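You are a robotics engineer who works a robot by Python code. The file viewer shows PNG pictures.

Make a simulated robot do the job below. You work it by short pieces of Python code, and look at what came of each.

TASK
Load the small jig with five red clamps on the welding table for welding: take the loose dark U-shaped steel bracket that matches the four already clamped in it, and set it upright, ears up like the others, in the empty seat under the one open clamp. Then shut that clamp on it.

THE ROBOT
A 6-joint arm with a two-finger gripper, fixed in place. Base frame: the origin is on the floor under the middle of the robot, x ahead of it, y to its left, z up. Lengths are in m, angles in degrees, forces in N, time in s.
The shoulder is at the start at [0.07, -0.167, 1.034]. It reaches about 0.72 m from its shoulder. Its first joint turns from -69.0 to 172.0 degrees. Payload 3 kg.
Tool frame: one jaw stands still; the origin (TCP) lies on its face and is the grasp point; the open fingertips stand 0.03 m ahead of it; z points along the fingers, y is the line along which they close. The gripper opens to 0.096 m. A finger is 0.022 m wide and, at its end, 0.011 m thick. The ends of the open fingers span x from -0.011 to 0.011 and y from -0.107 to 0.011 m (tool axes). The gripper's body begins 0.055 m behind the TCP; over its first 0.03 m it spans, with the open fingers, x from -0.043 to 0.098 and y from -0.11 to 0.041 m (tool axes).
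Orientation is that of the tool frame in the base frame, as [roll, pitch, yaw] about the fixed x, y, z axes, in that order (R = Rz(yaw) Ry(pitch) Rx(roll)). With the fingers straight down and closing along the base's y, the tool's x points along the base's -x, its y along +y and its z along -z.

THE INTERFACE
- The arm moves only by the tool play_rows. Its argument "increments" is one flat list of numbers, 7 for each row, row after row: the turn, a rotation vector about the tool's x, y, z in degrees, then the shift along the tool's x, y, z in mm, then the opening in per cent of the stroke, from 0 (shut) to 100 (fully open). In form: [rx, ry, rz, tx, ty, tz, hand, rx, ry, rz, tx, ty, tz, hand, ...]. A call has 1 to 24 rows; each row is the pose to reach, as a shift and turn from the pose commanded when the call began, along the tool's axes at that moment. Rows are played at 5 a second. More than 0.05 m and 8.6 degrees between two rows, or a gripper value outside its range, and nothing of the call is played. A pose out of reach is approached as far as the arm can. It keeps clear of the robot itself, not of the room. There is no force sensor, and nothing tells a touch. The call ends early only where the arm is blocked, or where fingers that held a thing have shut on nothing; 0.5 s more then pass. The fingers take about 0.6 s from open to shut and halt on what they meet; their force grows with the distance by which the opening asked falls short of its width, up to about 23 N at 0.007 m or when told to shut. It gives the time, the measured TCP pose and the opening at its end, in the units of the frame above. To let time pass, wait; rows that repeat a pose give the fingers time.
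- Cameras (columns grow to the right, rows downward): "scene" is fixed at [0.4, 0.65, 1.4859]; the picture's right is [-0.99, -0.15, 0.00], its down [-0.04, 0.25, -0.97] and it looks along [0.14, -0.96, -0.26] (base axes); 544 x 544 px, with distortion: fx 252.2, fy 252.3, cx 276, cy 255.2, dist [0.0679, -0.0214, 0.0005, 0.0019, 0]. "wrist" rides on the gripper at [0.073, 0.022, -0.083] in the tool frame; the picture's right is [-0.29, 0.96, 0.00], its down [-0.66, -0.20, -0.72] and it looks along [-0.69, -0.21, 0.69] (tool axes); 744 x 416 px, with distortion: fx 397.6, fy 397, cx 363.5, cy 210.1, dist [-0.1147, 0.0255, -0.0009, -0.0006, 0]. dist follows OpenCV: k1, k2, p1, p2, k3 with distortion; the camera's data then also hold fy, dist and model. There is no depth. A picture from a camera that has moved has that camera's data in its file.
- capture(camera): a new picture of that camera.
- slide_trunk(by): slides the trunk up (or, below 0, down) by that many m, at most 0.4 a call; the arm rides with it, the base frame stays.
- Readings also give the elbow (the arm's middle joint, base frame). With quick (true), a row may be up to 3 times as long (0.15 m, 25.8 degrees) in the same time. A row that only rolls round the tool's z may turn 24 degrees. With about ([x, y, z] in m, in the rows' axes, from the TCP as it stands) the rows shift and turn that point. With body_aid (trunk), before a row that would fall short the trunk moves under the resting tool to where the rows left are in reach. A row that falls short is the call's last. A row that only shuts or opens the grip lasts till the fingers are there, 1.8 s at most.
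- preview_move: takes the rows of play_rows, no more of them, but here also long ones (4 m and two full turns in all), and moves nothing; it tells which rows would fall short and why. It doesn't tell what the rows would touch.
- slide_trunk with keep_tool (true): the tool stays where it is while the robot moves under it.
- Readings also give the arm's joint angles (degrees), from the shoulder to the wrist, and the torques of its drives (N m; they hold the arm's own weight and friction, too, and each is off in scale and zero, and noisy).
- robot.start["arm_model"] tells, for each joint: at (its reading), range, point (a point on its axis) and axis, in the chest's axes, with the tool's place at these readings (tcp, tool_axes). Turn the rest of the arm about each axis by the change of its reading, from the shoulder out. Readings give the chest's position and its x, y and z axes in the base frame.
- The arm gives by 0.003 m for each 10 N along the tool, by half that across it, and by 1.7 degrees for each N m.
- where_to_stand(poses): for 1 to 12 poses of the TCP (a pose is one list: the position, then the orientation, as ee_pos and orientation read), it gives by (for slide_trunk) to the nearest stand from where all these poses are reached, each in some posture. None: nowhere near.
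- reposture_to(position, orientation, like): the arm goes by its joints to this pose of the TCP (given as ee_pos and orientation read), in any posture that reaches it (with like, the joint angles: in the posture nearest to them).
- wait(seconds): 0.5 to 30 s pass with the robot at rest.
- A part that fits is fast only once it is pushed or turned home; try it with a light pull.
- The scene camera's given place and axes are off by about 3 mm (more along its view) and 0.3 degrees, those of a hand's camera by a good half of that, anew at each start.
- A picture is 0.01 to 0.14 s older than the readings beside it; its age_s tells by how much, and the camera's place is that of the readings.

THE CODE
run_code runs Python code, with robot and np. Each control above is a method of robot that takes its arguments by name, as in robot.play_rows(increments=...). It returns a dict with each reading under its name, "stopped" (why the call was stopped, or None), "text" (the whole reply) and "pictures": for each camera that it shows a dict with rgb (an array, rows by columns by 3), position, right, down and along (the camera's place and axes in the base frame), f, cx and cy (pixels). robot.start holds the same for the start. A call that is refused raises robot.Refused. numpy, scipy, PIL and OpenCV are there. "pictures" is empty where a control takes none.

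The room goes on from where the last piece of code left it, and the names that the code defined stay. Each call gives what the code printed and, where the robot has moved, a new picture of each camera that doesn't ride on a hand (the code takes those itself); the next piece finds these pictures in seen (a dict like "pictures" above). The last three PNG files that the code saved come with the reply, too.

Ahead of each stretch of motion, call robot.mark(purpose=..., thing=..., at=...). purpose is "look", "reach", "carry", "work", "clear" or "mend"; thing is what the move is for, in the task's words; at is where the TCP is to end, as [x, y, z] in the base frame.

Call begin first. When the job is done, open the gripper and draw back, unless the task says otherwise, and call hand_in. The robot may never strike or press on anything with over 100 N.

Request:
begin()

```text
The code runs in /workdir/runs/start0.
clock: 0.0
ee_pos: [0.1506, -0.2118, 1.0238]
orientation: [179.8, 0.2, -179.9]
gripper_width: 0.0959
joint angles: [49.4, 106.4, 0.0, 139.6, -41.9, 110.6, -128.7]
joint torques: [1.07, 4.72, -0.55, -3.15, 0.64, 0.19, -0.01]
elbow: [0.0329, -0.4191, 1.1029]
trunk travel left (down, up): [-0.612, 0.328]
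chest position: [-0.0, -0.001, 1.0326]
chest axes: [[1.0, 0.0004, 0.0005], [-0.0004, 1.0, 0.0022], [-0.0005, -0.0022, 1.0]]
at 0 s; pictures: scene
```

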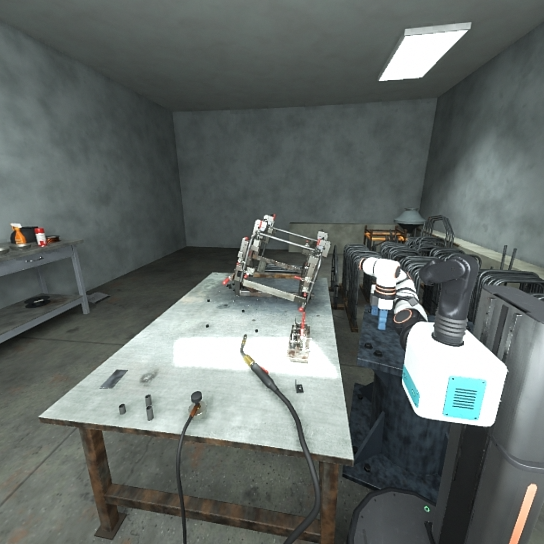

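```python
import numpy as np, cv2
from PIL import Image
s=robot.start
for k,v in s.items():
    if k not in('pictures',): print(k,v)
p=s['pictures']['scene']
print({k:v for k,v in p.items() if k!='rgb'})
im=Image.fromarray(p['rgb'])
im.crop((250,290,350,410)).resize((1000,1200),Image.BICUBIC).save('a.png')
w=robot.capture(camera='wrist')
print(w['text'])
pw=w['pictures']['wrist']
print({k:v for k,v in pw.items() if k!='rgb'})
Image.fromarray(pw['rgb']).save('w.png')
im.crop((30,200,370,480)).resize((1360,1120),Image.BICUBIC).save('b.png')
```

```text
stopped None
text clock: 0.0
ee_pos: [0.1506, -0.2118, 1.0238]
orientation: [179.8, 0.2, -179.9]
gripper_width: 0.0959
joint angles: [49.4, 106.4, 0.0, 139.6, -41.9, 110.6, -128.7]
joint torques: [1.07, 4.72, -0.55, -3.15, 0.64, 0.19, -0.01]
elbow: [0.0329, -0.4191, 1.1029]
trunk travel left (down, up): [-0.612, 0.328]
chest position: [-0.0, -0.001, 1.0326]
chest axes: [[1.0, 0.0004, 0.0005], [-0.0004, 1.0, 0.0022], [-0.0005, -0.0022, 1.0]]
clock 0.0
ee_pos [0.1506, -0.2118, 1.0238]
orientation [179.8, 0.2, -179.9]
gripper_width 0.0959
joint angles [49.4, 106.4, 0.0, 139.6, -41.9, 110.6, -128.7]
joint torques [1.07, 4.72, -0.55, -3.15, 0.64, 0.19, -0.01]
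elbow [0.0329, -0.4191, 1.1029]
trunk travel left (down, up) [-0.612, 0.328]
chest position [-0.0, -0.001, 1.0326]
chest axes [[1.0, 0.0004, 0.0005], [-0.0004, 1.0, 0.0022], [-0.0005, -0.0022, 1.0]]
arm_model {'at': [49.44, 106.37, 0.0, 139.6, -41.91, 110.57, -128.73], 'range': [[-66.0, 170.0], [-23.0, 147.0], [0.0, 0.0], [2.0, 144.0], [-164.0, 164.0], [-115.0, 115.0], [-172.0, 172.0]], 'point': [[0.0705, -0.1003, 0.0002], [0.0705, -0.1646, 0.0003], [0.0537, -0.2401, 0.0149], [0.0323, -0.4164, 0.0699], [0.091, -0.3722, 0.1185], [0.1505, -0.2066, 0.1808], [0.1506, -0.2067, 0.1258]], 'axis': [[0.0, -1.0, 0.0022], [-0.6506, -0.0017, -0.7594], [0.0, 0.0, 0.0], [-0.7286, 0.2832, 0.6236], [0.5847, 0.7315, 0.3509], [-0.7805, 0.6251, -0.0025], [0.0017, -0.0019, -1.0]], 'slides': [False, False, False, False, False, False, False], 'tcp': [0.1509, -0.2069, -0.0092], 'tool_axes': [[-1.0, -0.0008, -0.0017], [-0.0008, 1.0, -0.0019], [0.0017, -0.0019, -1.0]]}
{'position': array([0.4   , 0.65  , 1.4859]), 'right': array([-0.9889, -0.1483,  0.    ]), 'down': array([-0.0378,  0.2522, -0.9669]), 'along': array([ 0.1434, -0.9563, -0.255 ]), 'f': 252.2, 'cx': 276.0, 'cy': 255.2, 'fy': 252.3, 'dist': array([ 0.0679, -0.0214,  0.0005,  0.0019,  0.    ]), 'model': 'radial', 'age_s': 0.034}
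taken
{'position': array([ 0.0775, -0.1905,  1.1075]), 'right': array([0.2913, 0.9566, 0.0022]), 'down': array([ 0.6594, -0.2025,  0.7239]), 'along': array([ 0.693 , -0.2094, -0.6899]), 'f': 397.6, 'cx': 363.5, 'cy': 210.1, 'fy': 397.0, 'dist': array([-0.1147,  0.0255, -0.0009, -0.0006,  0.    ]), 'model': 'radial', 'age_s': 0.031}
at 0 s; pictures: a.png, w.png, b.png
```

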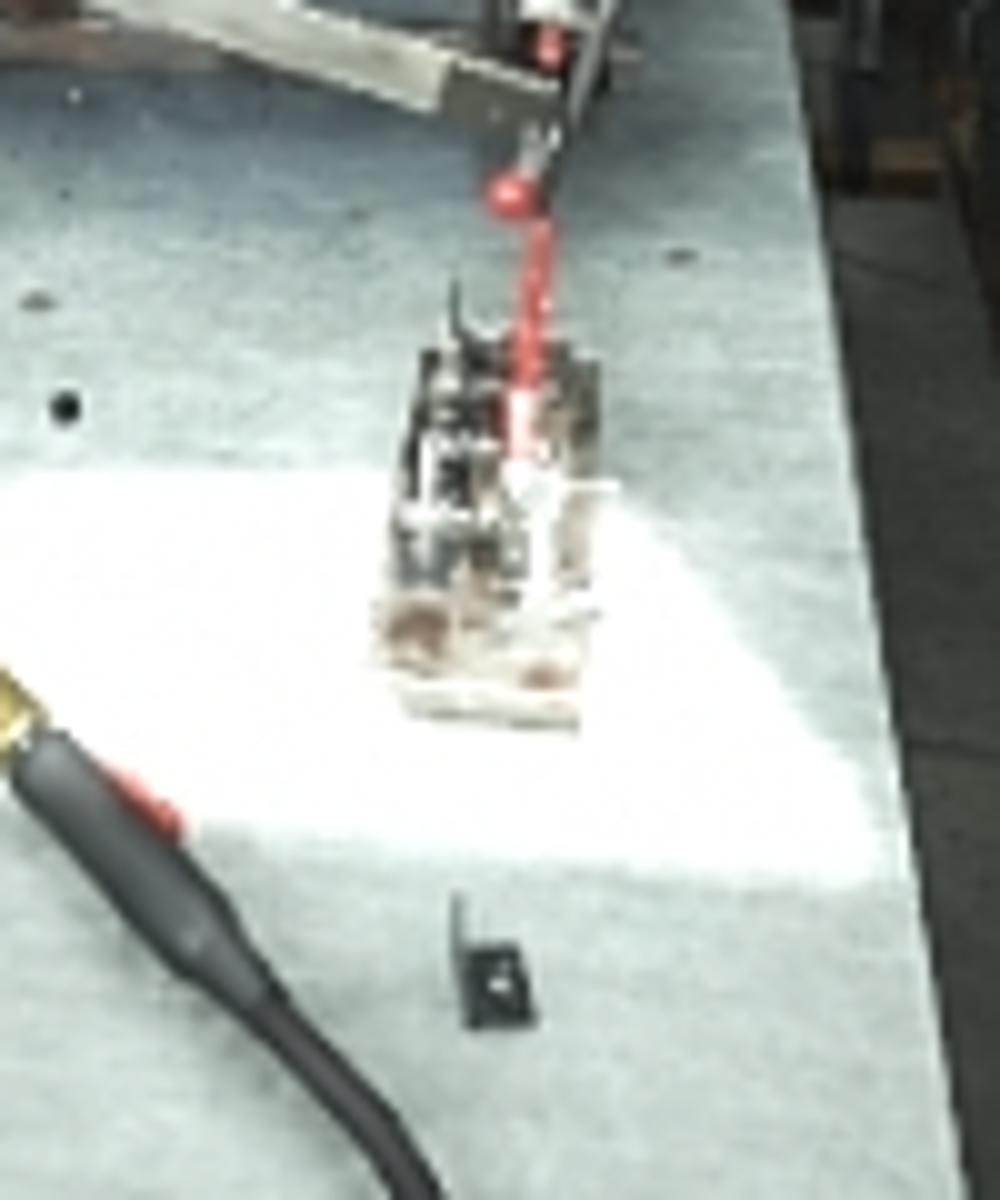

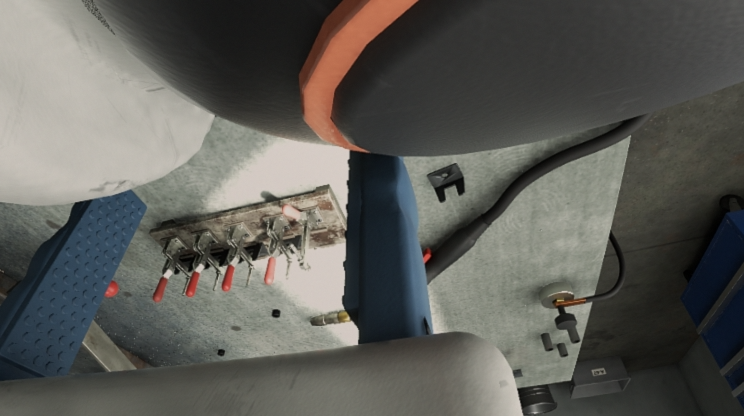

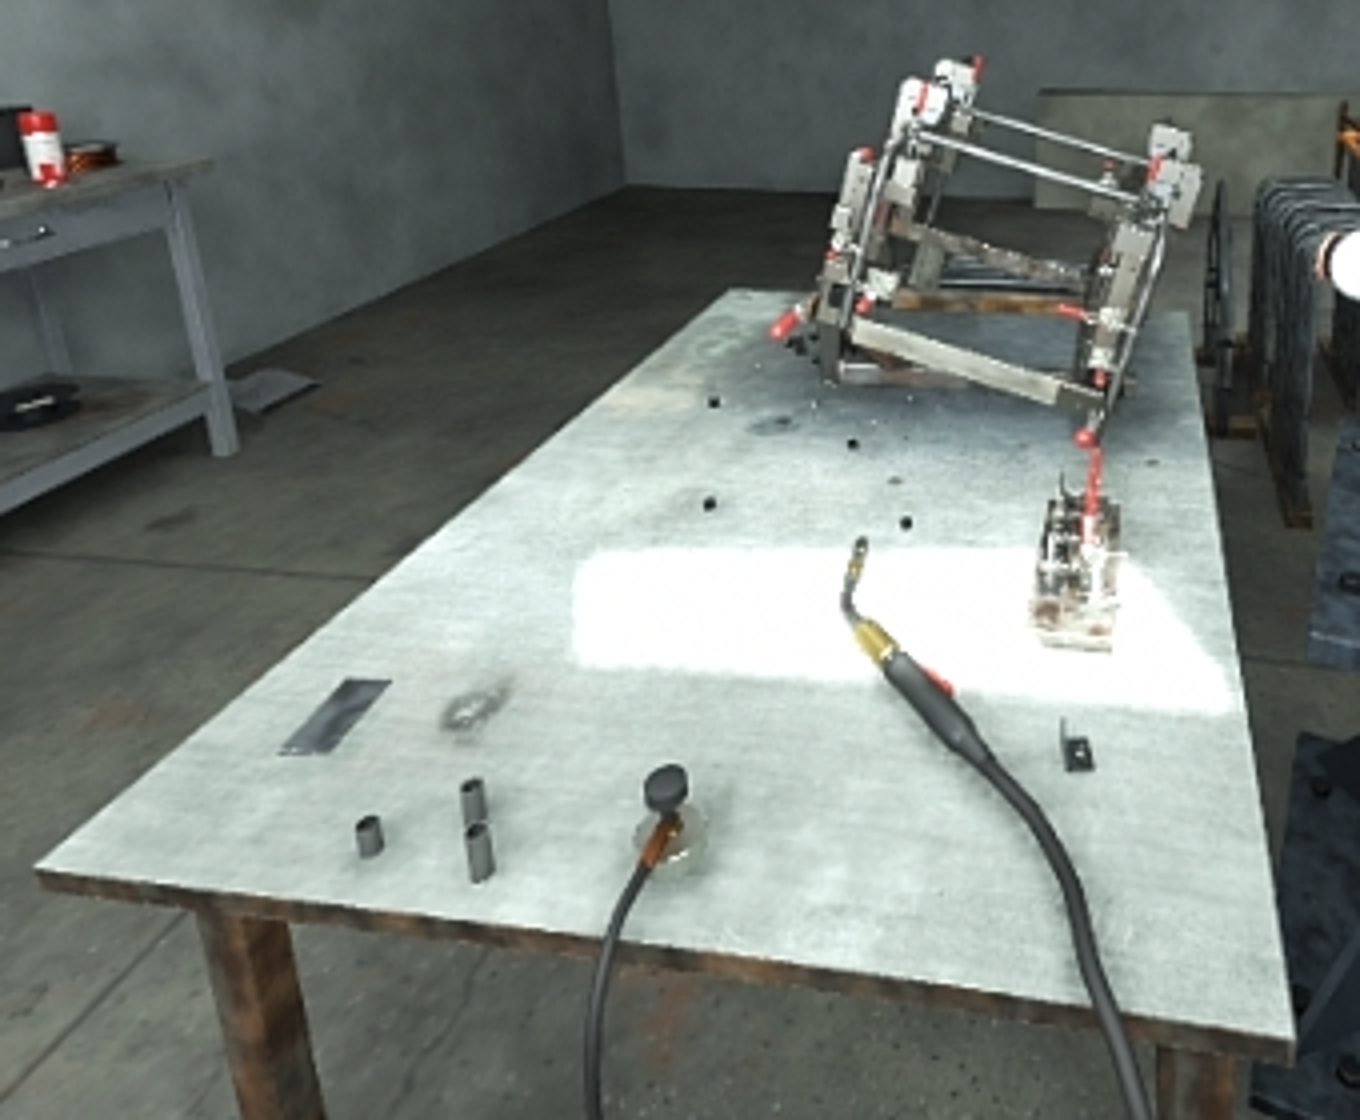

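```python
from scipy.spatial.transform import Rotation as Rot
def K(p): return np.array([[p['f'],0,p['cx']],[0,p['fy'],p['cy']],[0,0,1.]])
def Rc(p): return np.array([p['right'],p['down'],p['along']]).T
def ray(p,u,v):
    x=cv2.undistortPointsIter(np.array([[[u,v]]],float),K(p),np.array(p['dist']),None,None,(3,100,1e-9))[0,0]
    d=Rc(p)@np.array([x[0],x[1],1]);return np.array(p['position']),d/np.linalg.norm(d)
def proj(p,X):
    X=np.atleast_2d(np.array(X,float)); Y=(X-p['position'])@Rc(p)
    return cv2.projectPoints(Y,np.zeros(3),np.zeros(3),K(p),np.array(p['dist']))[0][:,0]
def onz(p,u,v,z):
    o,d=ray(p,u,v);return o+d*(z-o[2])/d[2]
def tri(*obs):
    A=np.zeros((3,3));b=np.zeros(3);rs=[]
    for p,u,v in obs:
        o,d=ray(p,u,v);M=np.eye(3)-np.outer(d,d);A+=M;b+=M@o;rs.append((o,d))
    X=np.linalg.solve(A,b)
    return X,[round(float(np.linalg.norm(np.cross(X-o,d)))*1000,1) for o,d in rs]
def crop(p,x0,y0,x1,y1,k,name,rot=False,gamma=1.0,step=10):
    a=p['rgb'][y0:y1,x0:x1]
    a=(255*(a/255.)**gamma).astype(np.uint8)
    a=cv2.resize(a,None,fx=k,fy=k,interpolation=cv2.INTER_CUBIC)
    if rot:a=np.ascontiguousarray(a[::-1,::-1])
    H,W=a.shape[:2]
    for u in range((x0+step-1)//step*step,x1,step):
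        x=int((u-x0+.5)*k); x=W-1-x if rot else x
        cv2.line(a,(x,0),(x,8),(255,255,0),1);cv2.putText(a,str(u),(x-12,20),0,0.38,(255,255,0),1)
    for v in range((y0+step-1)//step*step,y1,step):
        y=int((v-y0+.5)*k); y=H-1-y if rot else y
        cv2.line(a,(0,y),(8,y),(255,255,0),1);cv2.putText(a,str(v),(10,y+4),0,0.38,(255,255,0),1)
    Image.fromarray(a).save(name)
np.set_printoptions(precision=4,suppress=True)
P0s=p;P0w=pw
crop(pw,140,170,360,320,6,'a.png',rot=True)
crop(pw,410,150,490,220,12,'b.png',rot=True,gamma=0.6)
print(tri((p,300,388.5),(pw,446,174)))
print(tri((p,256.5,330.7),(pw,276,313)))
print(tri((p,301,309.5),(pw,111,289)))
```

```text
(array([ 0.4299, -0.1876,  0.7275]), [3.1, 3.1])
(array([ 0.6879, -0.5543,  0.7305]), [3.9, 3.9])
(array([ 0.4561, -0.7212,  0.7904]), [3.8, 3.8])
at 0 s; pictures: a.png, b.png
```

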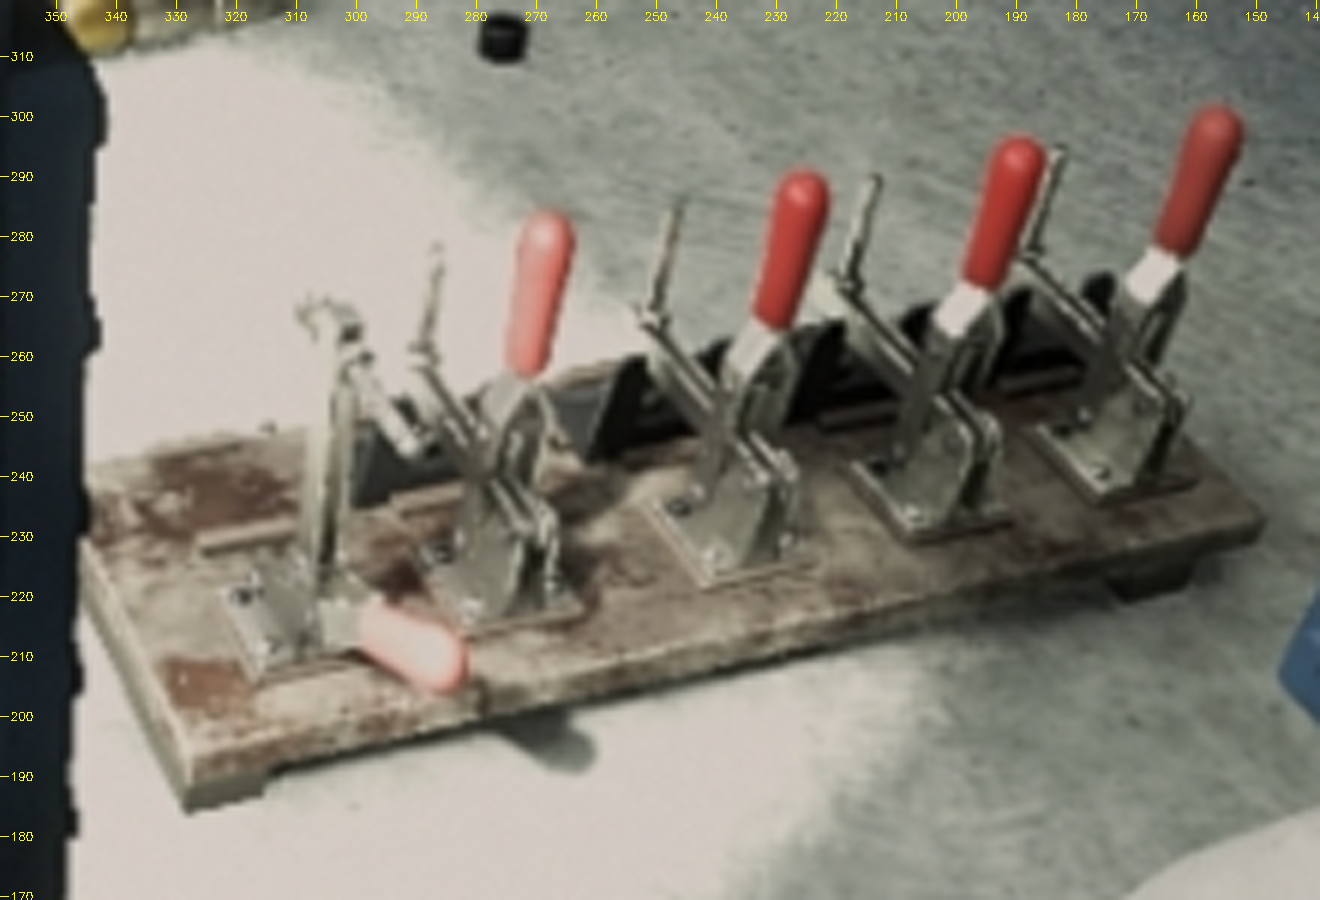

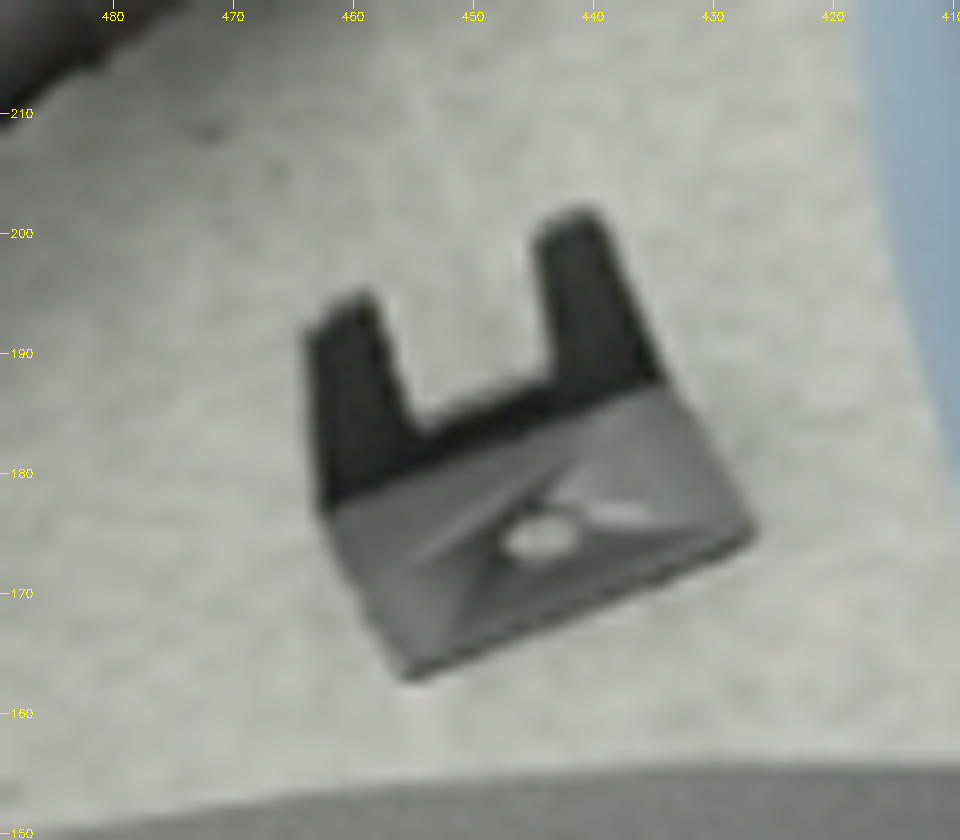

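```python
for z in (0.72,0.725):
  for q in [(455.5,162.5),(426.5,174.5),(434,187.5),(462.5,177)]: print(q,onz(pw,*q,z))
for q in [(296.5,392.5),(303.3,392.5)]: print(q,onz(p,*q,0.722))
print('jig')
print(tri((p,307.5,362.5),(pw,328,184)))
for q in [(327,194),(149,233),(345,230),(314.5,248),(326,228),(310,232),(315,208),(323,221)]: print(q,onz(pw,*q,0.745))
print(tri((p,311.5,338.3),(pw,284,208)))
print(tri((p,301.5,329),(pw,268,281)))
crop(p,280,305,320,400,12,'a.png',gamma=1.5,step=5)
```

```text
(455.5, 162.5) [ 0.4174 -0.1714  0.72  ]
(426.5, 174.5) [ 0.4267 -0.2105  0.72  ]
(434, 187.5) [ 0.4525 -0.2051  0.72  ]
(462.5, 177) [ 0.4446 -0.1658  0.72  ]
(455.5, 162.5) [ 0.413  -0.1717  0.725 ]
(426.5, 174.5) [ 0.4221 -0.2103  0.725 ]
(434, 187.5) [ 0.4476 -0.2049  0.725 ]
(462.5, 177) [ 0.4399 -0.1661  0.725 ]
(296.5, 392.5) [ 0.4444 -0.1753  0.722 ]
(303.3, 392.5) [ 0.4186 -0.1795  0.722 ]
jig
(array([ 0.404 , -0.3392,  0.7281]), [5.1, 5.1])
(327, 194) [ 0.3997 -0.3361  0.745 ]
(149, 233) [ 0.3965 -0.6131  0.745 ]
(345, 230) [ 0.4726 -0.3369  0.745 ]
(314.5, 248) [ 0.498  -0.3931  0.745 ]
(326, 228) [ 0.4609 -0.3608  0.745 ]
(310, 232) [ 0.4623 -0.3854  0.745 ]
(315, 208) [ 0.4191 -0.3604  0.745 ]
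(323, 221) [ 0.4461 -0.3595  0.745 ]
(array([ 0.381 , -0.3864,  0.8021]), [22.3, 22.3])
(array([ 0.4385, -0.4246,  0.8397]), [4.5, 4.5])
at 0 s; pictures: a.png
```

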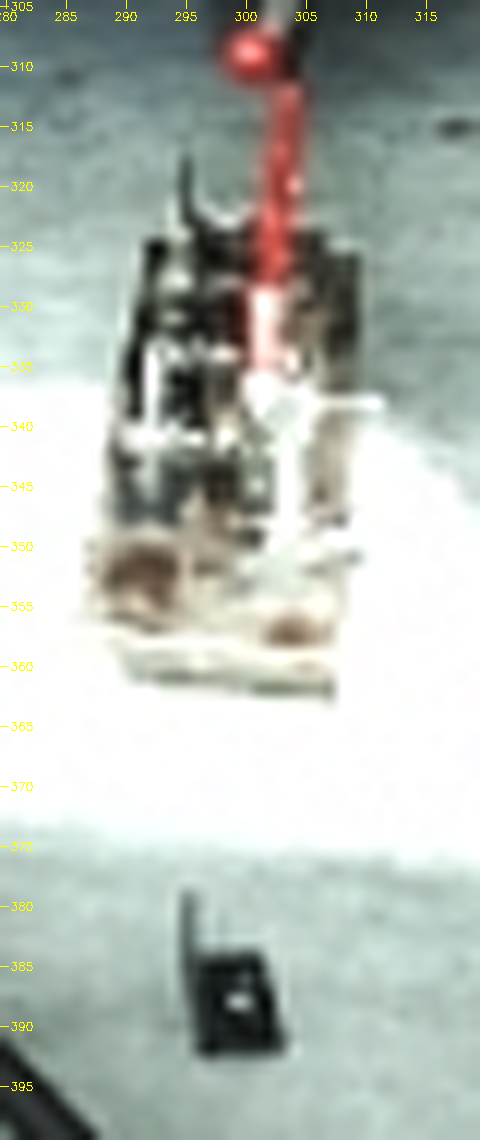

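```python
from scipy.spatial.transform import Slerp
def Rof(o): return Rot.from_euler('xyz',o,degrees=True).as_matrix()
def eul(R): return Rot.from_matrix(R).as_euler('xyz',degrees=True)
def Rax(a,d): return Rot.from_euler(a,d,degrees=True).as_matrix()
RD=np.diag([-1.,1,-1])
R0=Rof(s['orientation']);p0=np.array(s['ee_pos'])
camt=R0.T@(P0w['position']-p0);camR=R0.T@Rc(P0w)
def simcam(pos,R):
    q={k:v for k,v in P0w.items() if k!='rgb'};M=R@camR
    q.update(position=np.array(pos)+R@camt,right=M[:,0],down=M[:,1],along=M[:,2]);return q
cmd=dict(p=p0.copy(),R=R0.copy(),h=100.)
def rows_of(poses):
    out=[]
    for P,R,h in poses:
        out+=list(Rot.from_matrix(cmd['R'].T@R).as_rotvec(degrees=True))+list(cmd['R'].T@(np.array(P)-cmd['p'])*1000)+[h]
    return [float(x) for x in out]
def line(P,R,h,n,frm=None,ease=True):
    a=frm or (cmd['p'],cmd['R'],cmd['h']);rv=Rot.from_matrix(a[1].T@R).as_rotvec();out=[]
    for i in range(1,n+1):
        t=i/n
        if ease:t=0.5*t+0.5*(3*t*t-2*t**3)
        out.append((a[0]+(np.array(P)-a[0])*t,a[1]@Rot.from_rotvec(rv*t).as_matrix(),a[2]+(h-a[2])*t))
    return out
def play(poses,**k):
    global last
    last=robot.play_rows(increments=rows_of(poses),**k)
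    cmd.update(p=np.array(poses[-1][0]),R=poses[-1][1],h=poses[-1][2])
    print(last['text']);print('cmd',cmd['p'],eul(cmd['R']),'stopped',last['stopped']);return last
def shot(name='w.png'):
    q=robot.capture(camera='wrist')['pictures']['wrist']
    Image.fromarray(np.ascontiguousarray(q['rgb'][::-1,::-1])).resize((1488,832),Image.BICUBIC).save(name);return q
pts=[[0.48,-0.373,0.745],[0.43,-0.373,0.83],[0.37,-0.373,0.8],[0.432,-0.188,0.725]]
for P,y in [((0.3,-0.2,0.95),-40),((0.35,-0.19,0.92),-55),((0.38,-0.19,0.9),-62),((0.4,-0.185,0.88),-70),((0.44,-0.175,0.85),-77),((0.44,-0.175,0.81),-77),((0.44,-0.175,0.765),-77)]:
    print(P,y,proj(simcam(P,Rax('z',y)@RD),pts).round().tolist())
print(robot.preview_move(increments=rows_of([((0.35,-0.19,0.92),Rax('z',-55)@RD,100),((0.44,-0.175,0.85),Rax('z',-77)@RD,100),((0.44,-0.175,0.765),Rax('z',-77)@RD,100),((0.495,-0.36,0.785),Rax('z',-90)@RD,100)]))['text'])
```

```text
(0.3, -0.2, 0.95) -40 [[417.0, 221.0], [381.0, 271.0], [324.0, 222.0], [509.0, 53.0]]
(0.35, -0.19, 0.92) -55 [[433.0, 224.0], [389.0, 290.0], [319.0, 246.0], [479.0, 18.0]]
(0.38, -0.19, 0.9) -62 [[434.0, 229.0], [384.0, 306.0], [308.0, 264.0], [448.0, 4.0]]
(0.4, -0.185, 0.88) -70 [[445.0, 241.0], [393.0, 330.0], [313.0, 292.0], [420.0, 9.0]]
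(0.44, -0.175, 0.85) -77 [[430.0, 272.0], [370.0, 375.0], [290.0, 337.0], [352.0, 44.0]]
(0.44, -0.175, 0.81) -77 [[435.0, 315.0], [371.0, 436.0], [283.0, 391.0], [350.0, 80.0]]
(0.44, -0.175, 0.765) -77 [[443.0, 373.0], [371.0, 518.0], [275.0, 462.0], [347.0, 137.0]]
would fall short: row 1, 2, 3, 4 (row 1: the arm would meet the robot's body; short by 0.218 m and 53.0 degrees; another posture of the arm reaches the last pose; with body_aid the robot looks for a place from which the rows are in reach)
at 0 s; pictures: scene
```

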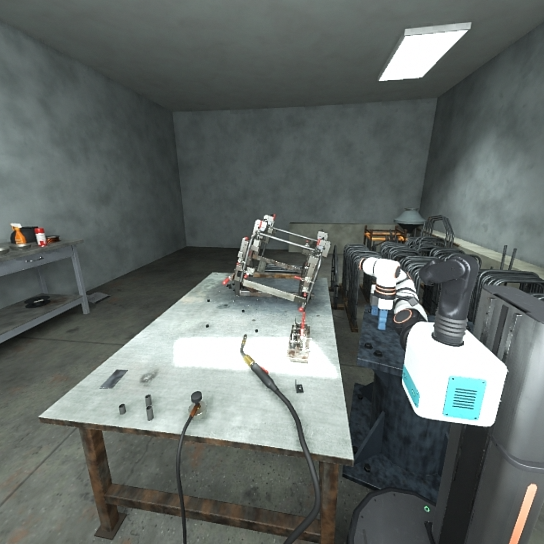

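```python
def sm(t): t=np.clip(t,0,1);return 3*t*t-2*t**3
def ez(t): t=np.clip(t,0,1);return 0.5*t+0.5*sm(t)
B=np.array([0.375,-0.185,0.885]);n=16
path=[]
for i in range(1,n+1):
    t=i/n;P=p0+(B-p0)*ez(t);P[2]=p0[2]+(B[2]-p0[2])*ez(t)**1.3
    path.append((P,Rax('z',-77*ez((t-0.2)/0.8))@RD,100-40*ez(t)))
print(robot.preview_move(increments=rows_of(path+[((0.45,-0.175,0.81),Rax('z',-77)@RD,30),((0.45,-0.175,0.765),Rax('z',-77)@RD,30),((0.47,-0.25,0.83),Rax('z',-85)@RD,0),((0.495,-0.36,0.785),Rax('z',-90)@RD,0)]))['text'])
print(proj(simcam(*path[-1][:2]),pts).round().tolist())
```

```text
would fall short: row 12, 13, 14, 15, 16, 17, 18, 19, 20 (row 12: joint 2 at its end (1 is at the shoulder); short by 0.01 m and 4.0 degrees; another posture of the arm reaches the last pose; with body_aid the robot looks for a place from which the rows are in reach)
[[501.0, 228.0], [459.0, 319.0], [375.0, 288.0], [463.0, -3.0]]
at 0 s; pictures: scene
```

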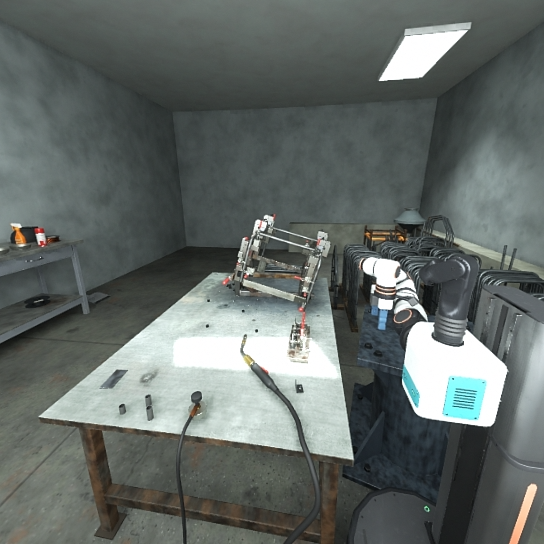

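```python
from scipy.optimize import least_squares
am=s['arm_model'];at=np.array(am['at']);rng=np.array(am['range']);J=[0,1,3,4,5,6]
CA=np.array(s['chest axes']).T;CP=np.array(s['chest position'])
def fk(q,dz=0,allp=False):
    R=np.eye(3);t=np.zeros(3);ps=[]
    for j,qq in zip(J,q):
        a=np.array(am['axis'][j]);pt=np.array(am['point'][j]);ps.append(CA@(R@pt+t)+CP+[0,0,dz])
        Rj=Rot.from_rotvec(a/np.linalg.norm(a)*np.radians(qq-at[j])).as_matrix()
        t=R@(pt-Rj@pt)+t;R=R@Rj
    P=CA@(R@np.array(am['tcp'])+t)+CP+[0,0,dz];RR=CA@R@np.array(am['tool_axes']).T
    return (P,RR,np.array(ps)) if allp else (P,RR)
def ik(P,R,q0,dz=0):
    def f(q):
        a,b=fk(q,dz);return np.r_[(a-P)*1000,Rot.from_matrix(R.T@b).as_rotvec(degrees=True)*3]
    r=least_squares(f,q0,method='lm');return r.x,np.linalg.norm(r.fun)
def follow(poses,q,dz=0,frm=None):
    out=[];a=frm or (*fk(q,dz),0)
    for b in poses:
        for P,R,h in line(b[0],b[1],0,6,frm=a,ease=False): q,e=ik(P,R,q,dz)
        out.append((q,e));a=(np.array(b[0]),b[1],0)
    return out
key=[path[5],path[10],path[-1],((0.45,-0.175,0.81),Rax('z',-77)@RD,30),((0.45,-0.175,0.765),Rax('z',-77)@RD,30),((0.47,-0.25,0.83),Rax('z',-85)@RD,0),((0.495,-0.36,0.785),Rax('z',-90)@RD,0),((0.495,-0.36,0.9),Rax('z',-90)@RD,0),((0.36,-0.37,0.81),Rax('z',-90)@RD,0),((0.43,-0.37,0.86),Rax('z',-90)@RD,0)]
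for dz in (0,-0.06,-0.12,-0.18,-0.24):
    print(dz)
    for (q,e),k in zip(follow(key,at[J],dz),key): print('  ',np.round(k[0],3),q.round(),round(e,1),'elbow',fk(q,dz,True)[2][2].round(3))
print(robot.where_to_stand(poses=[list(map(float,k[0]))+list(map(float,eul(k[1]))) for k in key])['text'])
```

```text
0
   [ 0.228 -0.203  0.989] [  24.  123.  134.  -50.   87. -131.] 0.0 elbow [ 0.036 -0.385  1.176]
   [ 0.314 -0.192  0.932] [  -5.  144.  125.  -43.   58. -108.] 0.0 elbow [ 0.115 -0.319  1.243]
   [ 0.375 -0.185  0.885] [-23. 155. 115. -33.  45. -89.] 0.0 elbow [ 0.189 -0.275  1.242]
   [ 0.45  -0.175  0.81 ] [ -46.  165.   97.  -17.   38. -100.] 0.0 elbow [ 0.271 -0.233  1.19 ]
   [ 0.45  -0.175  0.765] [ -53.  166.   95.  -16.   32. -101.] 0.0 elbow [ 0.291 -0.231  1.163]
   [ 0.47 -0.25  0.83] [-46. 153.  86. -25.  48. -98.] 0.0 elbow [ 0.257 -0.286  1.176]
   [ 0.495 -0.36   0.785] [ -61.  143.   62.  -21.   54. -111.] 0.0 elbow [ 0.267 -0.324  1.109]
   [ 0.495 -0.36   0.9  ] [ -46.  143.   61.  -27.   69. -108.] 0.0 elbow [ 0.24  -0.323  1.159]
   [ 0.36 -0.37  0.81] [-18. 102.  95. -79.  71. -85.] 0.0 elbow [ 0.114 -0.422  1.078]
   [ 0.43 -0.37  0.86] [-34. 129.  80. -46.  63. -99.] 0.0 elbow [ 0.186 -0.37   1.154]
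-0.06
   [ 0.228 -0.203  0.989] [  28.  137.  126.  -37.   90. -144.] 0.0 elbow [ 0.004 -0.343  1.156]
   [ 0.314 -0.192  0.932] [   4.  149.  120.  -34.   68. -115.] 0.0 elbow [ 0.084 -0.303  1.198]
   [ 0.375 -0.185  0.885] [-14. 157. 112. -28.  56. -93.] 0.0 elbow [ 0.155 -0.27   1.2  ]
   [ 0.45  -0.175  0.81 ] [ -37.  165.   97.  -16.   47. -101.] 0.0 elbow [ 0.244 -0.233  1.16 ]
   [ 0.45  -0.175  0.765] [ -43.  165.   97.  -17.   40. -100.] 0.0 elbow [ 0.264 -0.233  1.139]
   [ 0.47 -0.25  0.83] [-38. 153.  85. -25.  57. -98.] 0.0 elbow [ 0.235 -0.284  1.142]
   [ 0.495 -0.36   0.785] [ -52.  142.   63.  -25.   61. -109.] 0.0 elbow [ 0.252 -0.326  1.078]
   [ 0.495 -0.36   0.9  ] [ -41.  145.   55.  -26.   79. -109.] 0.0 elbow [ 0.233 -0.316  1.116]
   [ 0.36 -0.37  0.81] [ -5. 102.  95. -79.  84. -85.] 0.0 elbow [ 0.103 -0.423  1.023]
   [ 0.43 -0.37  0.86] [ -27.  131.   78.  -45.   72. -100.] 0.0 elbow [ 0.173 -0.364  1.114]
-0.12
   [ 0.228 -0.203  0.989] [  29.  149.  115.  -27.   97. -154.] 0.0 elbow [-0.013 -0.302  1.123]
   [ 0.314 -0.192  0.932] [   8.  154.  112.  -26.   78. -121.] 0.0 elbow [ 0.064 -0.28   1.15 ]
   [ 0.375 -0.185  0.885] [ -8. 159. 106. -22.  67. -97.] 0.0 elbow [ 0.13  -0.258  1.152]
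   [ 0.45  -0.175  0.81 ] [ -29.  166.   94.  -15.   57. -102.] 0.0 elbow [ 0.218 -0.23   1.122]
   [ 0.45  -0.175  0.765] [ -35.  165.   97.  -16.   49. -101.] 0.0 elbow [ 0.237 -0.233  1.106]
   [ 0.47 -0.25  0.83] [-31. 155.  81. -24.  67. -99.] 0.0 elbow [ 0.217 -0.278  1.101]
   [ 0.495 -0.36   0.785] [ -45.  143.   60.  -27.   70. -108.] 0.0 elbow [ 0.24  -0.323  1.041]
   [ 0.495 -0.36   0.9  ] [ -40.  148.   45.  -24.   90. -112.] 0.0 elbow [ 0.235 -0.305  1.065]
   [ 0.36 -0.37  0.81] [ -1. 110.  93. -70.  88. -87.] 0.0 elbow [ 0.1   -0.413  1.   ]
   [ 0.43 -0.37  0.86] [ -22.  135.   73.  -42.   80. -102.] 0.0 elbow [ 0.166 -0.352  1.073]
-0.18
   [ 0.228 -0.203  0.989] [  26.  157.  101.  -21.  106. -162.] 0.0 elbow [-0.012 -0.268  1.082]
   [ 0.314 -0.192  0.932] [  10.  159.  101.  -20.   89. -127.] 0.0 elbow [ 0.056 -0.258  1.1  ]
   [ 0.375 -0.185  0.885] [  -4.  163.   98.  -18.   79. -101.] 0.0 elbow [ 0.116 -0.244  1.101]
   [ 0.45  -0.175  0.81 ] [ -24.  167.   89.  -13.   67. -103.] 0.0 elbow [ 0.198 -0.225  1.076]
   [ 0.45  -0.175  0.765] [ -27.  166.   93.  -14.   59. -102.] 0.0 elbow [ 0.213 -0.229  1.066]
   [ 0.47 -0.25  0.83] [ -27.  157.   75.  -21.   77. -101.] 0.0 elbow [ 0.206 -0.269  1.054]
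   [ 0.495 -0.36   0.785] [ -41.  145.   55.  -26.   80. -109.] 0.0 elbow [ 0.233 -0.315  0.997]
   [ 0.495 -0.36   0.9  ] [ -46.  152.   23.  -20.  106. -117.] 0.0 elbow [ 0.256 -0.291  0.992]
   [ 0.36 -0.37  0.81] [  0. 119.  88. -61.  91. -92.] 0.0 elbow [ 0.098 -0.395  0.981]
   [ 0.43 -0.37  0.86] [ -21.  140.   64.  -37.   90. -106.] 0.0 elbow [ 0.167 -0.335  1.03 ]
-0.24
   [ 0.228 -0.203  0.989] [  21.  163.   84.  -18.  117. -169.] 0.0 elbow [ 0.006 -0.243  1.036]
   [ 0.314 -0.192  0.932] [   8.  164.   87.  -16.  101. -132.] 0.0 elbow [ 0.062 -0.238  1.046]
   [ 0.375 -0.185  0.885] [  -3.  166.   86.  -14.   91. -104.] 0.0 elbow [ 0.113 -0.23   1.045]
   [ 0.45  -0.175  0.81 ] [ -21.  169.   80.  -11.   79. -105.] 0.0 elbow [ 0.187 -0.218  1.024]
   [ 0.45  -0.175  0.765] [ -23.  167.   87.  -12.   70. -104.] 0.0 elbow [ 0.194 -0.223  1.019]
   [ 0.47 -0.25  0.83] [ -26.  159.   64.  -18.   88. -104.] 0.0 elbow [ 0.204 -0.258  1.001]
   [ 0.495 -0.36   0.785] [ -40.  148.   44.  -24.   91. -112.] 0.0 elbow [ 0.236 -0.304  0.945]
   [ 0.495 -0.36   0.9  ] [ -48.  154.    8.  -19.  116. -120.] 18.2 elbow [ 0.264 -0.282  0.93 ]
   [ 0.36 -0.37  0.81] [ -0. 129.  80. -52.  96. -98.] 0.0 elbow [ 0.099 -0.371  0.957]
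   [ 0.43 -0.37  0.86] [ -23.  145.   51.  -33.  100. -112.] 0.0 elbow [ 0.179 -0.316  0.98 ]
by: None
at 0 s; pictures: scene
```

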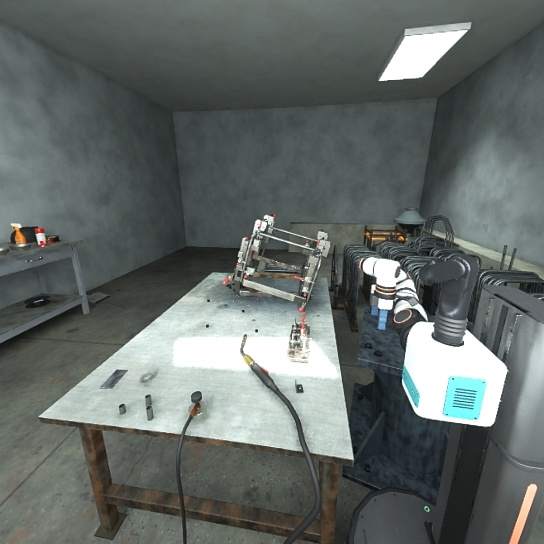

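```python
rs=np.random.RandomState(0)
def allik(P,R,dz=0,n=40):
    sol=[]
    for i in range(n):
        q,e=ik(np.array(P),R,rs.uniform(rng[J,0],rng[J,1]),dz);q=(q+180)%360-180
        if e<0.5 and q[2]>0 and not any(np.abs(q-x).max()<1 for x in sol): sol.append(q)
    return sol
def marg(q): return np.minimum(q-rng[J,0],rng[J,1]-q).min()
for dz in (0.1,0,-0.1):
  for k in (key[4],key[6],key[8]):
    print(dz,k[0])
    for q in allik(k[0],k[1],dz,20): print('   ',q.round(),round(marg(q)),'elbow',fk(q,dz,True)[2][2].round(3))
```

```text
0.1 (0.45, -0.175, 0.765)
    [  22.   12.   85. -168.  107. -104.] -4 elbow [ 0.191 -0.221  0.904]
    [ -72. -171.   86. -173.  -22.   79.] -148 elbow [ 0.326 -0.125  1.187]
    [  22.   -9.   86.   -9. -108.   78.] 7 elbow [ 0.192 -0.125  0.902]
0.1 (0.495, -0.36, 0.785)
    [  39.   19.   60.   15. -100.   80.] 15 elbow [ 0.247 -0.252  0.957]
    [ -80.  146.   54.   -8.   45. -118.] -14 elbow [ 0.29  -0.312  1.142]
    [-80. 161.  57. 175. -43.  75.] -14 elbow [ 0.32  -0.251  1.148]
    [  40.   33.   49. -155.   94. -111.] 9 elbow [ 0.233 -0.309  0.982]
0.1 (0.36, -0.37, 0.81)
    [  -4.   53.  112.   54. -100.  108.] 15 elbow [ 0.088 -0.374  0.972]
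    [-49. 117.  89. -63.  41. -91.] 17 elbow [ 0.178 -0.4    1.189]
    [   0.   63.   89. -117.   90.  -91.] 25 elbow [ 0.098 -0.4    1.014]
    [-44. 118. 115.  91. -40. 125.] 22 elbow [ 0.175 -0.398  1.201]
0 (0.45, -0.175, 0.765)
    [ -53.  166.   95.  -16.   32. -101.] -19 elbow [ 0.291 -0.231  1.163]
    [  30.   14.   95. -165.  125. -101.] -10 elbow [ 0.222 -0.231  0.826]
    [  30.  -10.   96.  -11. -126.   76.] -11 elbow [ 0.224 -0.118  0.823]
    [ -53. -170.   96. -168.  -31.   75.] -147 elbow [ 0.294 -0.118  1.165]
0 (0.495, -0.36, 0.785)
    [-60. 158.  71. 166. -48.  81.] -11 elbow [ 0.296 -0.263  1.13 ]
    [  46.   37.   61. -153.  111. -108.] 4 elbow [ 0.24  -0.323  0.906]
    [  45.   22.   72.   17. -117.   82.] -2 elbow [ 0.261 -0.263  0.878]
    [ -61.  143.   62.  -21.   54. -111.] 4 elbow [ 0.267 -0.324  1.109]
0 (0.36, -0.37, 0.81)
    [   5.   78.   95. -102.   96.  -85.] 19 elbow [ 0.103 -0.422  0.979]
    [-18. 102.  95. -79.  71. -85.] 44 elbow [ 0.114 -0.422  1.078]
-0.1 (0.45, -0.175, 0.765)
    [  44.  -11.   98.  -13. -142.   75.] -27 elbow [ 0.269 -0.116  0.766]
    [  44.   15.   97. -163.  141. -100.] -26 elbow [ 0.267 -0.233  0.769]
-0.1 (0.495, -0.36, 0.785)
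    [  58.   22.   72.   15. -130.   81.] -15 elbow [ 0.291 -0.264  0.825]
    [-46. 158.  72. 163. -60.  83.] -11 elbow [ 0.265 -0.264  1.081]
    [ -47.  143.   62.  -26.   67. -108.] 4 elbow [ 0.243 -0.324  1.054]
    [  59.   37.   62. -157.  124. -110.] -9 elbow [ 0.263 -0.325  0.848]
-0.1 (0.36, -0.37, 0.81)
    [ -2. 107.  94. -74.  87. -86.] 28 elbow [ 0.101 -0.417  1.007]
    [  28.   73.   94. -105.  119.  -86.] -4 elbow [ 0.131 -0.417  0.878]
    [  17.   85.  120.   95. -107.  121.] 8 elbow [ 0.103 -0.427  0.92 ]
    [  8. 101. 120. 104. -92. 119.] 23 elbow [ 0.091 -0.423  0.986]
at 0 s; pictures: none, as the robot has not moved
```

```python
def ony(p,u,v,y):
    o,d=ray(p,u,v);return o+d*(y-o[1])/d[1]
for q in [(304,269),(309,265),(289,244),(284,207),(298,215),(305,222)]: print(q,ony(P0w,*q,-0.373))
for q in [(268,283),(287,278),(289,260),(268,232)]: print(q,ony(P0w,*q,-0.424))
def onplane(p,u,v,X,n):
    o,d=ray(p,u,v);return o+d*((np.array(X)-o)@n)/(d@n)
for q in [(440.5,202),(459,195),(464,191.5),(445,199),(454.5,183.5),(443.5,187.5)]: print(q,onplane(P0w,*q,[0.444,-0.1855,0.725],np.array([0.975,0.22,0])))
qB=np.array([22,14,85,-165,107,-104.])
for dz in (0.07,0.1,0.13):
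  for lean in (0,5,8,12):
    o=[]
    for tip,y in (((0.441,-0.173,0.738),-77),((0.441,-0.173,0.80),-77),((0.495,-0.36,0.80),-90),((0.495,-0.36,0.757),-90)):
        R=Rax('z',y)@RD@Rax('y',lean);P=np.array(tip)-0.03*R[:,2]
        q,e=ik(P,R,qB,dz);o.append(q.round().tolist())
    print(dz,lean,R[:,2].round(2),o)
```

```text
(304, 269) [ 0.4333 -0.373   0.8304]
(309, 265) [ 0.4455 -0.373   0.8161]
(289, 244) [ 0.3891 -0.373   0.8257]
(284, 207) [ 0.3647 -0.373   0.7899]
(298, 215) [ 0.3997 -0.373   0.7714]
(305, 222) [ 0.4204 -0.373   0.7654]
(268, 283) [ 0.4404 -0.424   0.8365]
(287, 278) [ 0.4851 -0.424   0.8002]
(289, 260) [ 0.4832 -0.424   0.7708]
(268, 232) [ 0.4181 -0.424   0.7716]
(440.5, 202) [ 0.4473 -0.2001  0.7537]
(459, 195) [ 0.4418 -0.1758  0.7536]
(464, 191.5) [ 0.4402 -0.1689  0.751 ]
(445, 199) [ 0.4459 -0.1938  0.7515]
(454.5, 183.5) [ 0.4423 -0.1779  0.7312]
(443.5, 187.5) [ 0.4456 -0.1927  0.7308]
0.07 0 [ 0.  0. -1.] [[22.0, 13.0, 92.0, -166.0, 114.0, -102.0], [28.0, 15.0, 97.0, -164.0, 125.0, -101.0], [44.0, 36.0, 59.0, -153.0, 107.0, -109.0], [41.0, 35.0, 54.0, -154.0, 100.0, -110.0]]
0.07 5 [-0.    0.09 -1.  ] [[23.0, 16.0, 89.0, -159.0, 113.0, -101.0], [29.0, 18.0, 94.0, -156.0, 123.0, -98.0], [45.0, 37.0, 54.0, -149.0, 106.0, -110.0], [43.0, 36.0, 49.0, -150.0, 99.0, -112.0]]
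0.07 8 [-0.    0.14 -0.99] [[23.0, 18.0, 86.0, -154.0, 112.0, -101.0], [29.0, 19.0, 92.0, -151.0, 122.0, -98.0], [46.0, 38.0, 50.0, -147.0, 105.0, -112.0], [44.0, 36.0, 45.0, -148.0, 98.0, -114.0]]
0.07 12 [-0.    0.21 -0.98] [[24.0, 20.0, 83.0, -149.0, 110.0, -101.0], [29.0, 21.0, 89.0, -145.0, 120.0, -97.0], [48.0, 39.0, 45.0, -144.0, 104.0, -114.0], [47.0, 37.0, 39.0, -145.0, 97.0, -117.0]]
0.1 0 [ 0.  0. -1.] [[20.0, 13.0, 88.0, -168.0, 108.0, -103.0], [25.0, 14.0, 95.0, -165.0, 120.0, -101.0], [42.0, 35.0, 56.0, -154.0, 102.0, -109.0], [40.0, 33.0, 50.0, -155.0, 94.0, -111.0]]
0.1 5 [-0.    0.09 -1.  ] [[21.0, 15.0, 85.0, -160.0, 107.0, -103.0], [26.0, 17.0, 92.0, -157.0, 118.0, -100.0], [43.0, 36.0, 50.0, -150.0, 101.0, -112.0], [42.0, 34.0, 43.0, -151.0, 93.0, -114.0]]
0.1 8 [-0.    0.14 -0.99] [[21.0, 17.0, 83.0, -156.0, 106.0, -103.0], [26.0, 19.0, 90.0, -153.0, 117.0, -99.0], [45.0, 37.0, 47.0, -147.0, 100.0, -113.0], [44.0, 35.0, 39.0, -149.0, 93.0, -116.0]]
0.1 12 [-0.    0.21 -0.98] [[22.0, 19.0, 79.0, -150.0, 105.0, -104.0], [26.0, 21.0, 86.0, -147.0, 116.0, -99.0], [47.0, 37.0, 41.0, -145.0, 100.0, -116.0], [47.0, 35.0, 32.0, -146.0, 91.0, -120.0]]
0.13 0 [ 0.  0. -1.] [[19.0, 12.0, 84.0, -169.0, 102.0, -104.0], [22.0, 13.0, 92.0, -166.0, 114.0, -102.0], [40.0, 34.0, 52.0, -155.0, 97.0, -110.0], [40.0, 32.0, 43.0, -156.0, 88.0, -112.0]]
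0.13 5 [-0.    0.09 -1.  ] [[20.0, 14.0, 80.0, -161.0, 101.0, -104.0], [23.0, 16.0, 89.0, -159.0, 113.0, -101.0], [43.0, 35.0, 46.0, -150.0, 96.0, -113.0], [43.0, 33.0, 36.0, -152.0, 87.0, -116.0]]
0.13 8 [-0.    0.14 -0.99] [[20.0, 16.0, 78.0, -157.0, 101.0, -105.0], [23.0, 18.0, 87.0, -154.0, 112.0, -101.0], [44.0, 35.0, 42.0, -148.0, 95.0, -115.0], [46.0, 33.0, 31.0, -150.0, 86.0, -119.0]]
0.13 12 [-0.    0.21 -0.98] [[21.0, 17.0, 75.0, -152.0, 100.0, -106.0], [24.0, 20.0, 83.0, -149.0, 111.0, -101.0], [47.0, 36.0, 35.0, -146.0, 94.0, -118.0], [51.0, 34.0, 20.0, -149.0, 84.0, -124.0]]
at 0 s; pictures: none, as the robot has not moved
```

```python
def RT(yaw,lean=0,pitch=0): return Rax('z',yaw)@RD@Rax('x',-pitch)@Rax('y',lean)
def tcp(tip,R): return np.array(tip)-0.03*R[:,2]
pts=[[0.48,-0.373,0.745],[0.48,-0.424,0.76],[0.433,-0.373,0.83],[0.365,-0.373,0.79],[0.432,-0.188,0.725]]
for dz in (0.13,0.16,0.19):
    print(dz)
    for tip,y,l,pi in (((0.40,-0.22,0.86),-77,5,10),((0.42,-0.21,0.84),-77,8,5),((0.447,-0.198,0.79),-77,20,0),((0.447,-0.198,0.738),-77,20,0),((0.47,-0.26,0.80),-170,20,0),((0.475,-0.36,0.80),-270,20,0),((0.465,-0.36,0.757),-270,20,0),((0.38,-0.378,0.775),-180,0,0),((0.44,-0.378,0.815),-180,0,0),((0.44,-0.378,0.87),-180,0,0)):
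        R=RT(y,l,pi);P=tcp(tip,R);q0=qB.copy();q0[5]=-180-y
        q,e=ik(P,R,q0,dz);print('  ',tip,y,q.round(),round(marg(q)),round(e),proj(simcam(P,R),pts).round().astype(int).tolist() if dz==0.13 else '')
crop(P0w,200,215,335,275,10,'a.png',rot=True,gamma=0.6)
```

```text
0.13
   (0.4, -0.22, 0.86) -77 [  12.   41.  108. -129.  106.  -88.] 9 0 [[455, 218], [455, 273], [425, 311], [318, 281], [383, -36]]
   (0.42, -0.21, 0.84) -77 [  19.   31.   97. -138.  111.  -96.] 4 0 [[450, 258], [450, 315], [403, 360], [298, 316], [375, -3]]
   (0.447, -0.198, 0.79) -77 [  26.   25.   71. -138.  106. -107.] 9 0 [[437, 375], [435, 443], [347, 510], [241, 426], [347, 69]]
   (0.447, -0.198, 0.738) -77 [  25.   23.   62. -141.   97. -112.] 18 0 [[442, 452], [438, 525], [328, 652], [204, 520], [327, 87]]
   (0.47, -0.26, 0.8) -170 [  11.   37.   93. -140.   84.   -8.] 24 0 [[631, 53], [773, 50], [741, 248], [631, 326], [261, 164]]
   (0.475, -0.36, 0.8) -270 [  30.   29.   75. -175.  103.   77.] -11 0 [[359, 67], [318, -58], [506, 61], [689, -3], [507, 324]]
   (0.465, -0.36, 0.757) -270 [  26.   28.   72. -175.   96.   79.] -11 0 [[320, 90], [255, -70], [503, 111], [765, 2], [504, 377]]
   (0.38, -0.378, 0.775) -180 [   7.   53.   80. -127.   90.   -8.] 25 0 [[229, -260], [448, -426], [237, 55], [365, 187], [-39, 83]]
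   (0.44, -0.378, 0.815) -180 [  26.   45.   69. -140.  101.  -15.] 14 0 [[325, -47], [455, -81], [357, 169], [399, 216], [87, 131]]
   (0.44, -0.378, 0.87) -180 [  30.   48.   74. -138.  109.  -13.] 6 0 [[333, -72], [435, -101], [359, 86], [393, 150], [123, 87]]
0.16
   (0.4, -0.22, 0.86) -77 [   9.   39.  106. -133.  101.  -91.] 14 0 
   (0.42, -0.21, 0.84) -77 [  16.   30.   95. -140.  106.  -98.] 9 0 
   (0.447, -0.198, 0.79) -77 [  25.   24.   66. -140.  101. -110.] 14 0 
   (0.447, -0.198, 0.738) -77 [  26.   21.   55. -143.   92. -116.] 21 0 
   (0.47, -0.26, 0.8) -170 [  10.   34.   89. -142.   80.  -10.] 22 0 
   (0.475, -0.36, 0.8) -270 [  29.   27.   70. -176.   97.   78.] -12 0 
   (0.465, -0.36, 0.757) -270 [  26.   26.   66. -176.   90.   79.] -12 0 
   (0.38, -0.378, 0.775) -180 [   7.   49.   76. -131.   87.  -11.] 28 0 
   (0.44, -0.378, 0.815) -180 [  25.   42.   66. -142.   96.  -16.] 19 0 
   (0.44, -0.378, 0.87) -180 [  28.   46.   72. -139.  104.  -14.] 11 0 
0.19
   (0.4, -0.22, 0.86) -77 [   6.   37.  103. -136.   97.  -94.] 18 0 
   (0.42, -0.21, 0.84) -77 [  14.   28.   91. -142.  102. -101.] 13 0 
   (0.447, -0.198, 0.79) -77 [  25.   22.   60. -141.   96. -113.] 19 0 
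   (0.447, -0.198, 0.738) -77 [  27.   20.   47. -144.   86. -120.] 20 0 
   (0.47, -0.26, 0.8) -170 [   9.   32.   85. -144.   75.  -13.] 20 0 
   (0.475, -0.36, 0.8) -270 [  28.   26.   65. -177.   91.   78.] -13 0 
   (0.465, -0.36, 0.757) -270 [  27.   24.   58. -178.   83.   79.] -14 0 
   (0.38, -0.378, 0.775) -180 [   7.   46.   71. -135.   84.  -14.] 29 0 
   (0.44, -0.378, 0.815) -180 [  24.   40.   61. -144.   91.  -18.] 20 0 
   (0.44, -0.378, 0.87) -180 [  26.   44.   69. -140.  100.  -15.] 15 0
at 0 s; pictures: a.png
```

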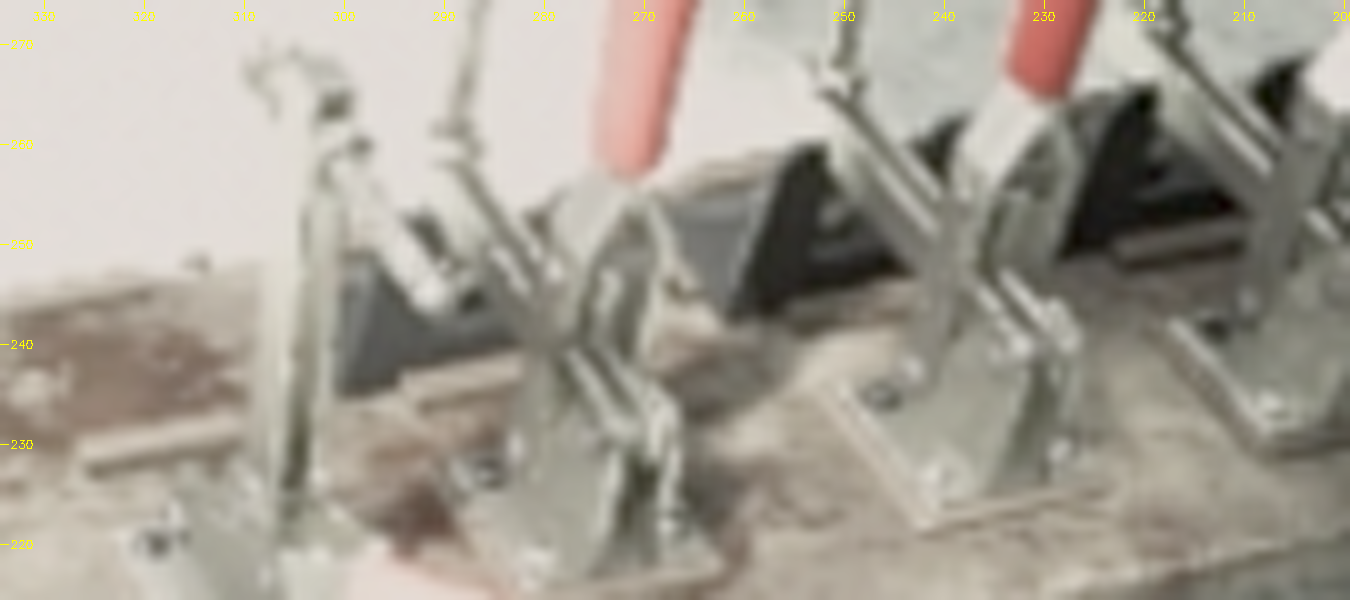

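```python
dz=0.15
for tip,y,l,pi in (((0.325,-0.225,0.87),-77,5,0),((0.447,-0.198,0.79),-77,5,0),((0.447,-0.198,0.74),-77,5,0),((0.46,-0.26,0.81),-170,5,0),((0.475,-0.36,0.80),-270,5,0),((0.465,-0.358,0.76),-270,5,0),((0.465,-0.358,0.85),-270,5,0)):
    R=RT(y,l,pi);P=tcp(tip,R);q0=qB.copy();q0[5]=-180-y
    q,e=ik(P,R,q0,dz);print('  ',tip,y,q.round(),round(marg(q)),round(e),proj(simcam(P,R),pts).round().astype(int).tolist())
R1=RT(-77,5);P1=tcp((0.325,-0.225,0.87),R1);q1,e=ik(P1,R1,qB,dz)
for t in np.linspace(0,1,11):
    a,b,c=fk(at[J]+(q1-at[J])*t,dz,True);print(a.round(3),b[:,2].round(2),c[2].round(3))
```

```text
(0.325, -0.225, 0.87) -77 [   3.   49.  116. -122.  109.  -81.] 6 0 [[570, 202], [560, 257], [546, 287], [436, 247], [553, -63]]
   (0.447, -0.198, 0.79) -77 [  22.   19.   82. -157.  106. -104.] 7 0 [[429, 309], [428, 362], [360, 433], [259, 368], [335, 35]]
   (0.447, -0.198, 0.74) -77 [  21.   17.   73. -159.   96. -107.] 5 0 [[436, 375], [434, 428], [356, 534], [241, 448], [323, 79]]
   (0.46, -0.26, 0.81) -170 [  22.   29.   83. -151.  101.  -13.] 13 0 [[623, -12], [764, -12], [702, 196], [602, 247], [250, 105]]
   (0.475, -0.36, 0.8) -270 [  32.   34.   61. -156.   96.   74.] 8 0 [[349, 37], [299, -92], [513, 96], [696, -11], [491, 259]]
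   (0.465, -0.358, 0.76) -270 [  29.   33.   58. -157.   90.   74.] 7 0 [[314, 76], [236, -79], [514, 206], [761, 32], [488, 305]]
   (0.465, -0.358, 0.85) -270 [  32.   38.   71. -152.  106.   77.] 9 0 [[335, 10], [294, -95], [444, 34], [595, -38], [467, 214]]
[ 0.151 -0.208  1.173] [ 0.  0. -1.] [ 0.032 -0.418  1.252]
[ 0.181 -0.214  1.162] [ 0.03  0.02 -1.  ] [ 0.056 -0.424  1.236]
[ 0.211 -0.218  1.148] [ 0.06  0.04 -1.  ] [ 0.077 -0.427  1.218]
[ 0.239 -0.221  1.13 ] [ 0.08  0.06 -0.99] [ 0.095 -0.428  1.196]
[ 0.265 -0.224  1.108] [ 0.09  0.08 -0.99] [ 0.11  -0.426  1.171]
[ 0.288 -0.226  1.082] [ 0.1   0.1  -0.99] [ 0.12  -0.422  1.145]
[ 0.307 -0.227  1.052] [ 0.1   0.11 -0.99] [ 0.126 -0.415  1.117]
[ 0.321 -0.228  1.018] [ 0.08  0.11 -0.99] [ 0.128 -0.406  1.09 ]
[ 0.329 -0.229  0.981] [ 0.06  0.11 -0.99] [ 0.125 -0.394  1.062]
[ 0.331 -0.229  0.941] [ 0.03  0.1  -0.99] [ 0.118 -0.38   1.036]
[ 0.326 -0.228  0.9  ] [-0.02  0.08 -1.  ] [ 0.107 -0.364  1.012]
at 0 s; pictures: none, as the robot has not moved
```

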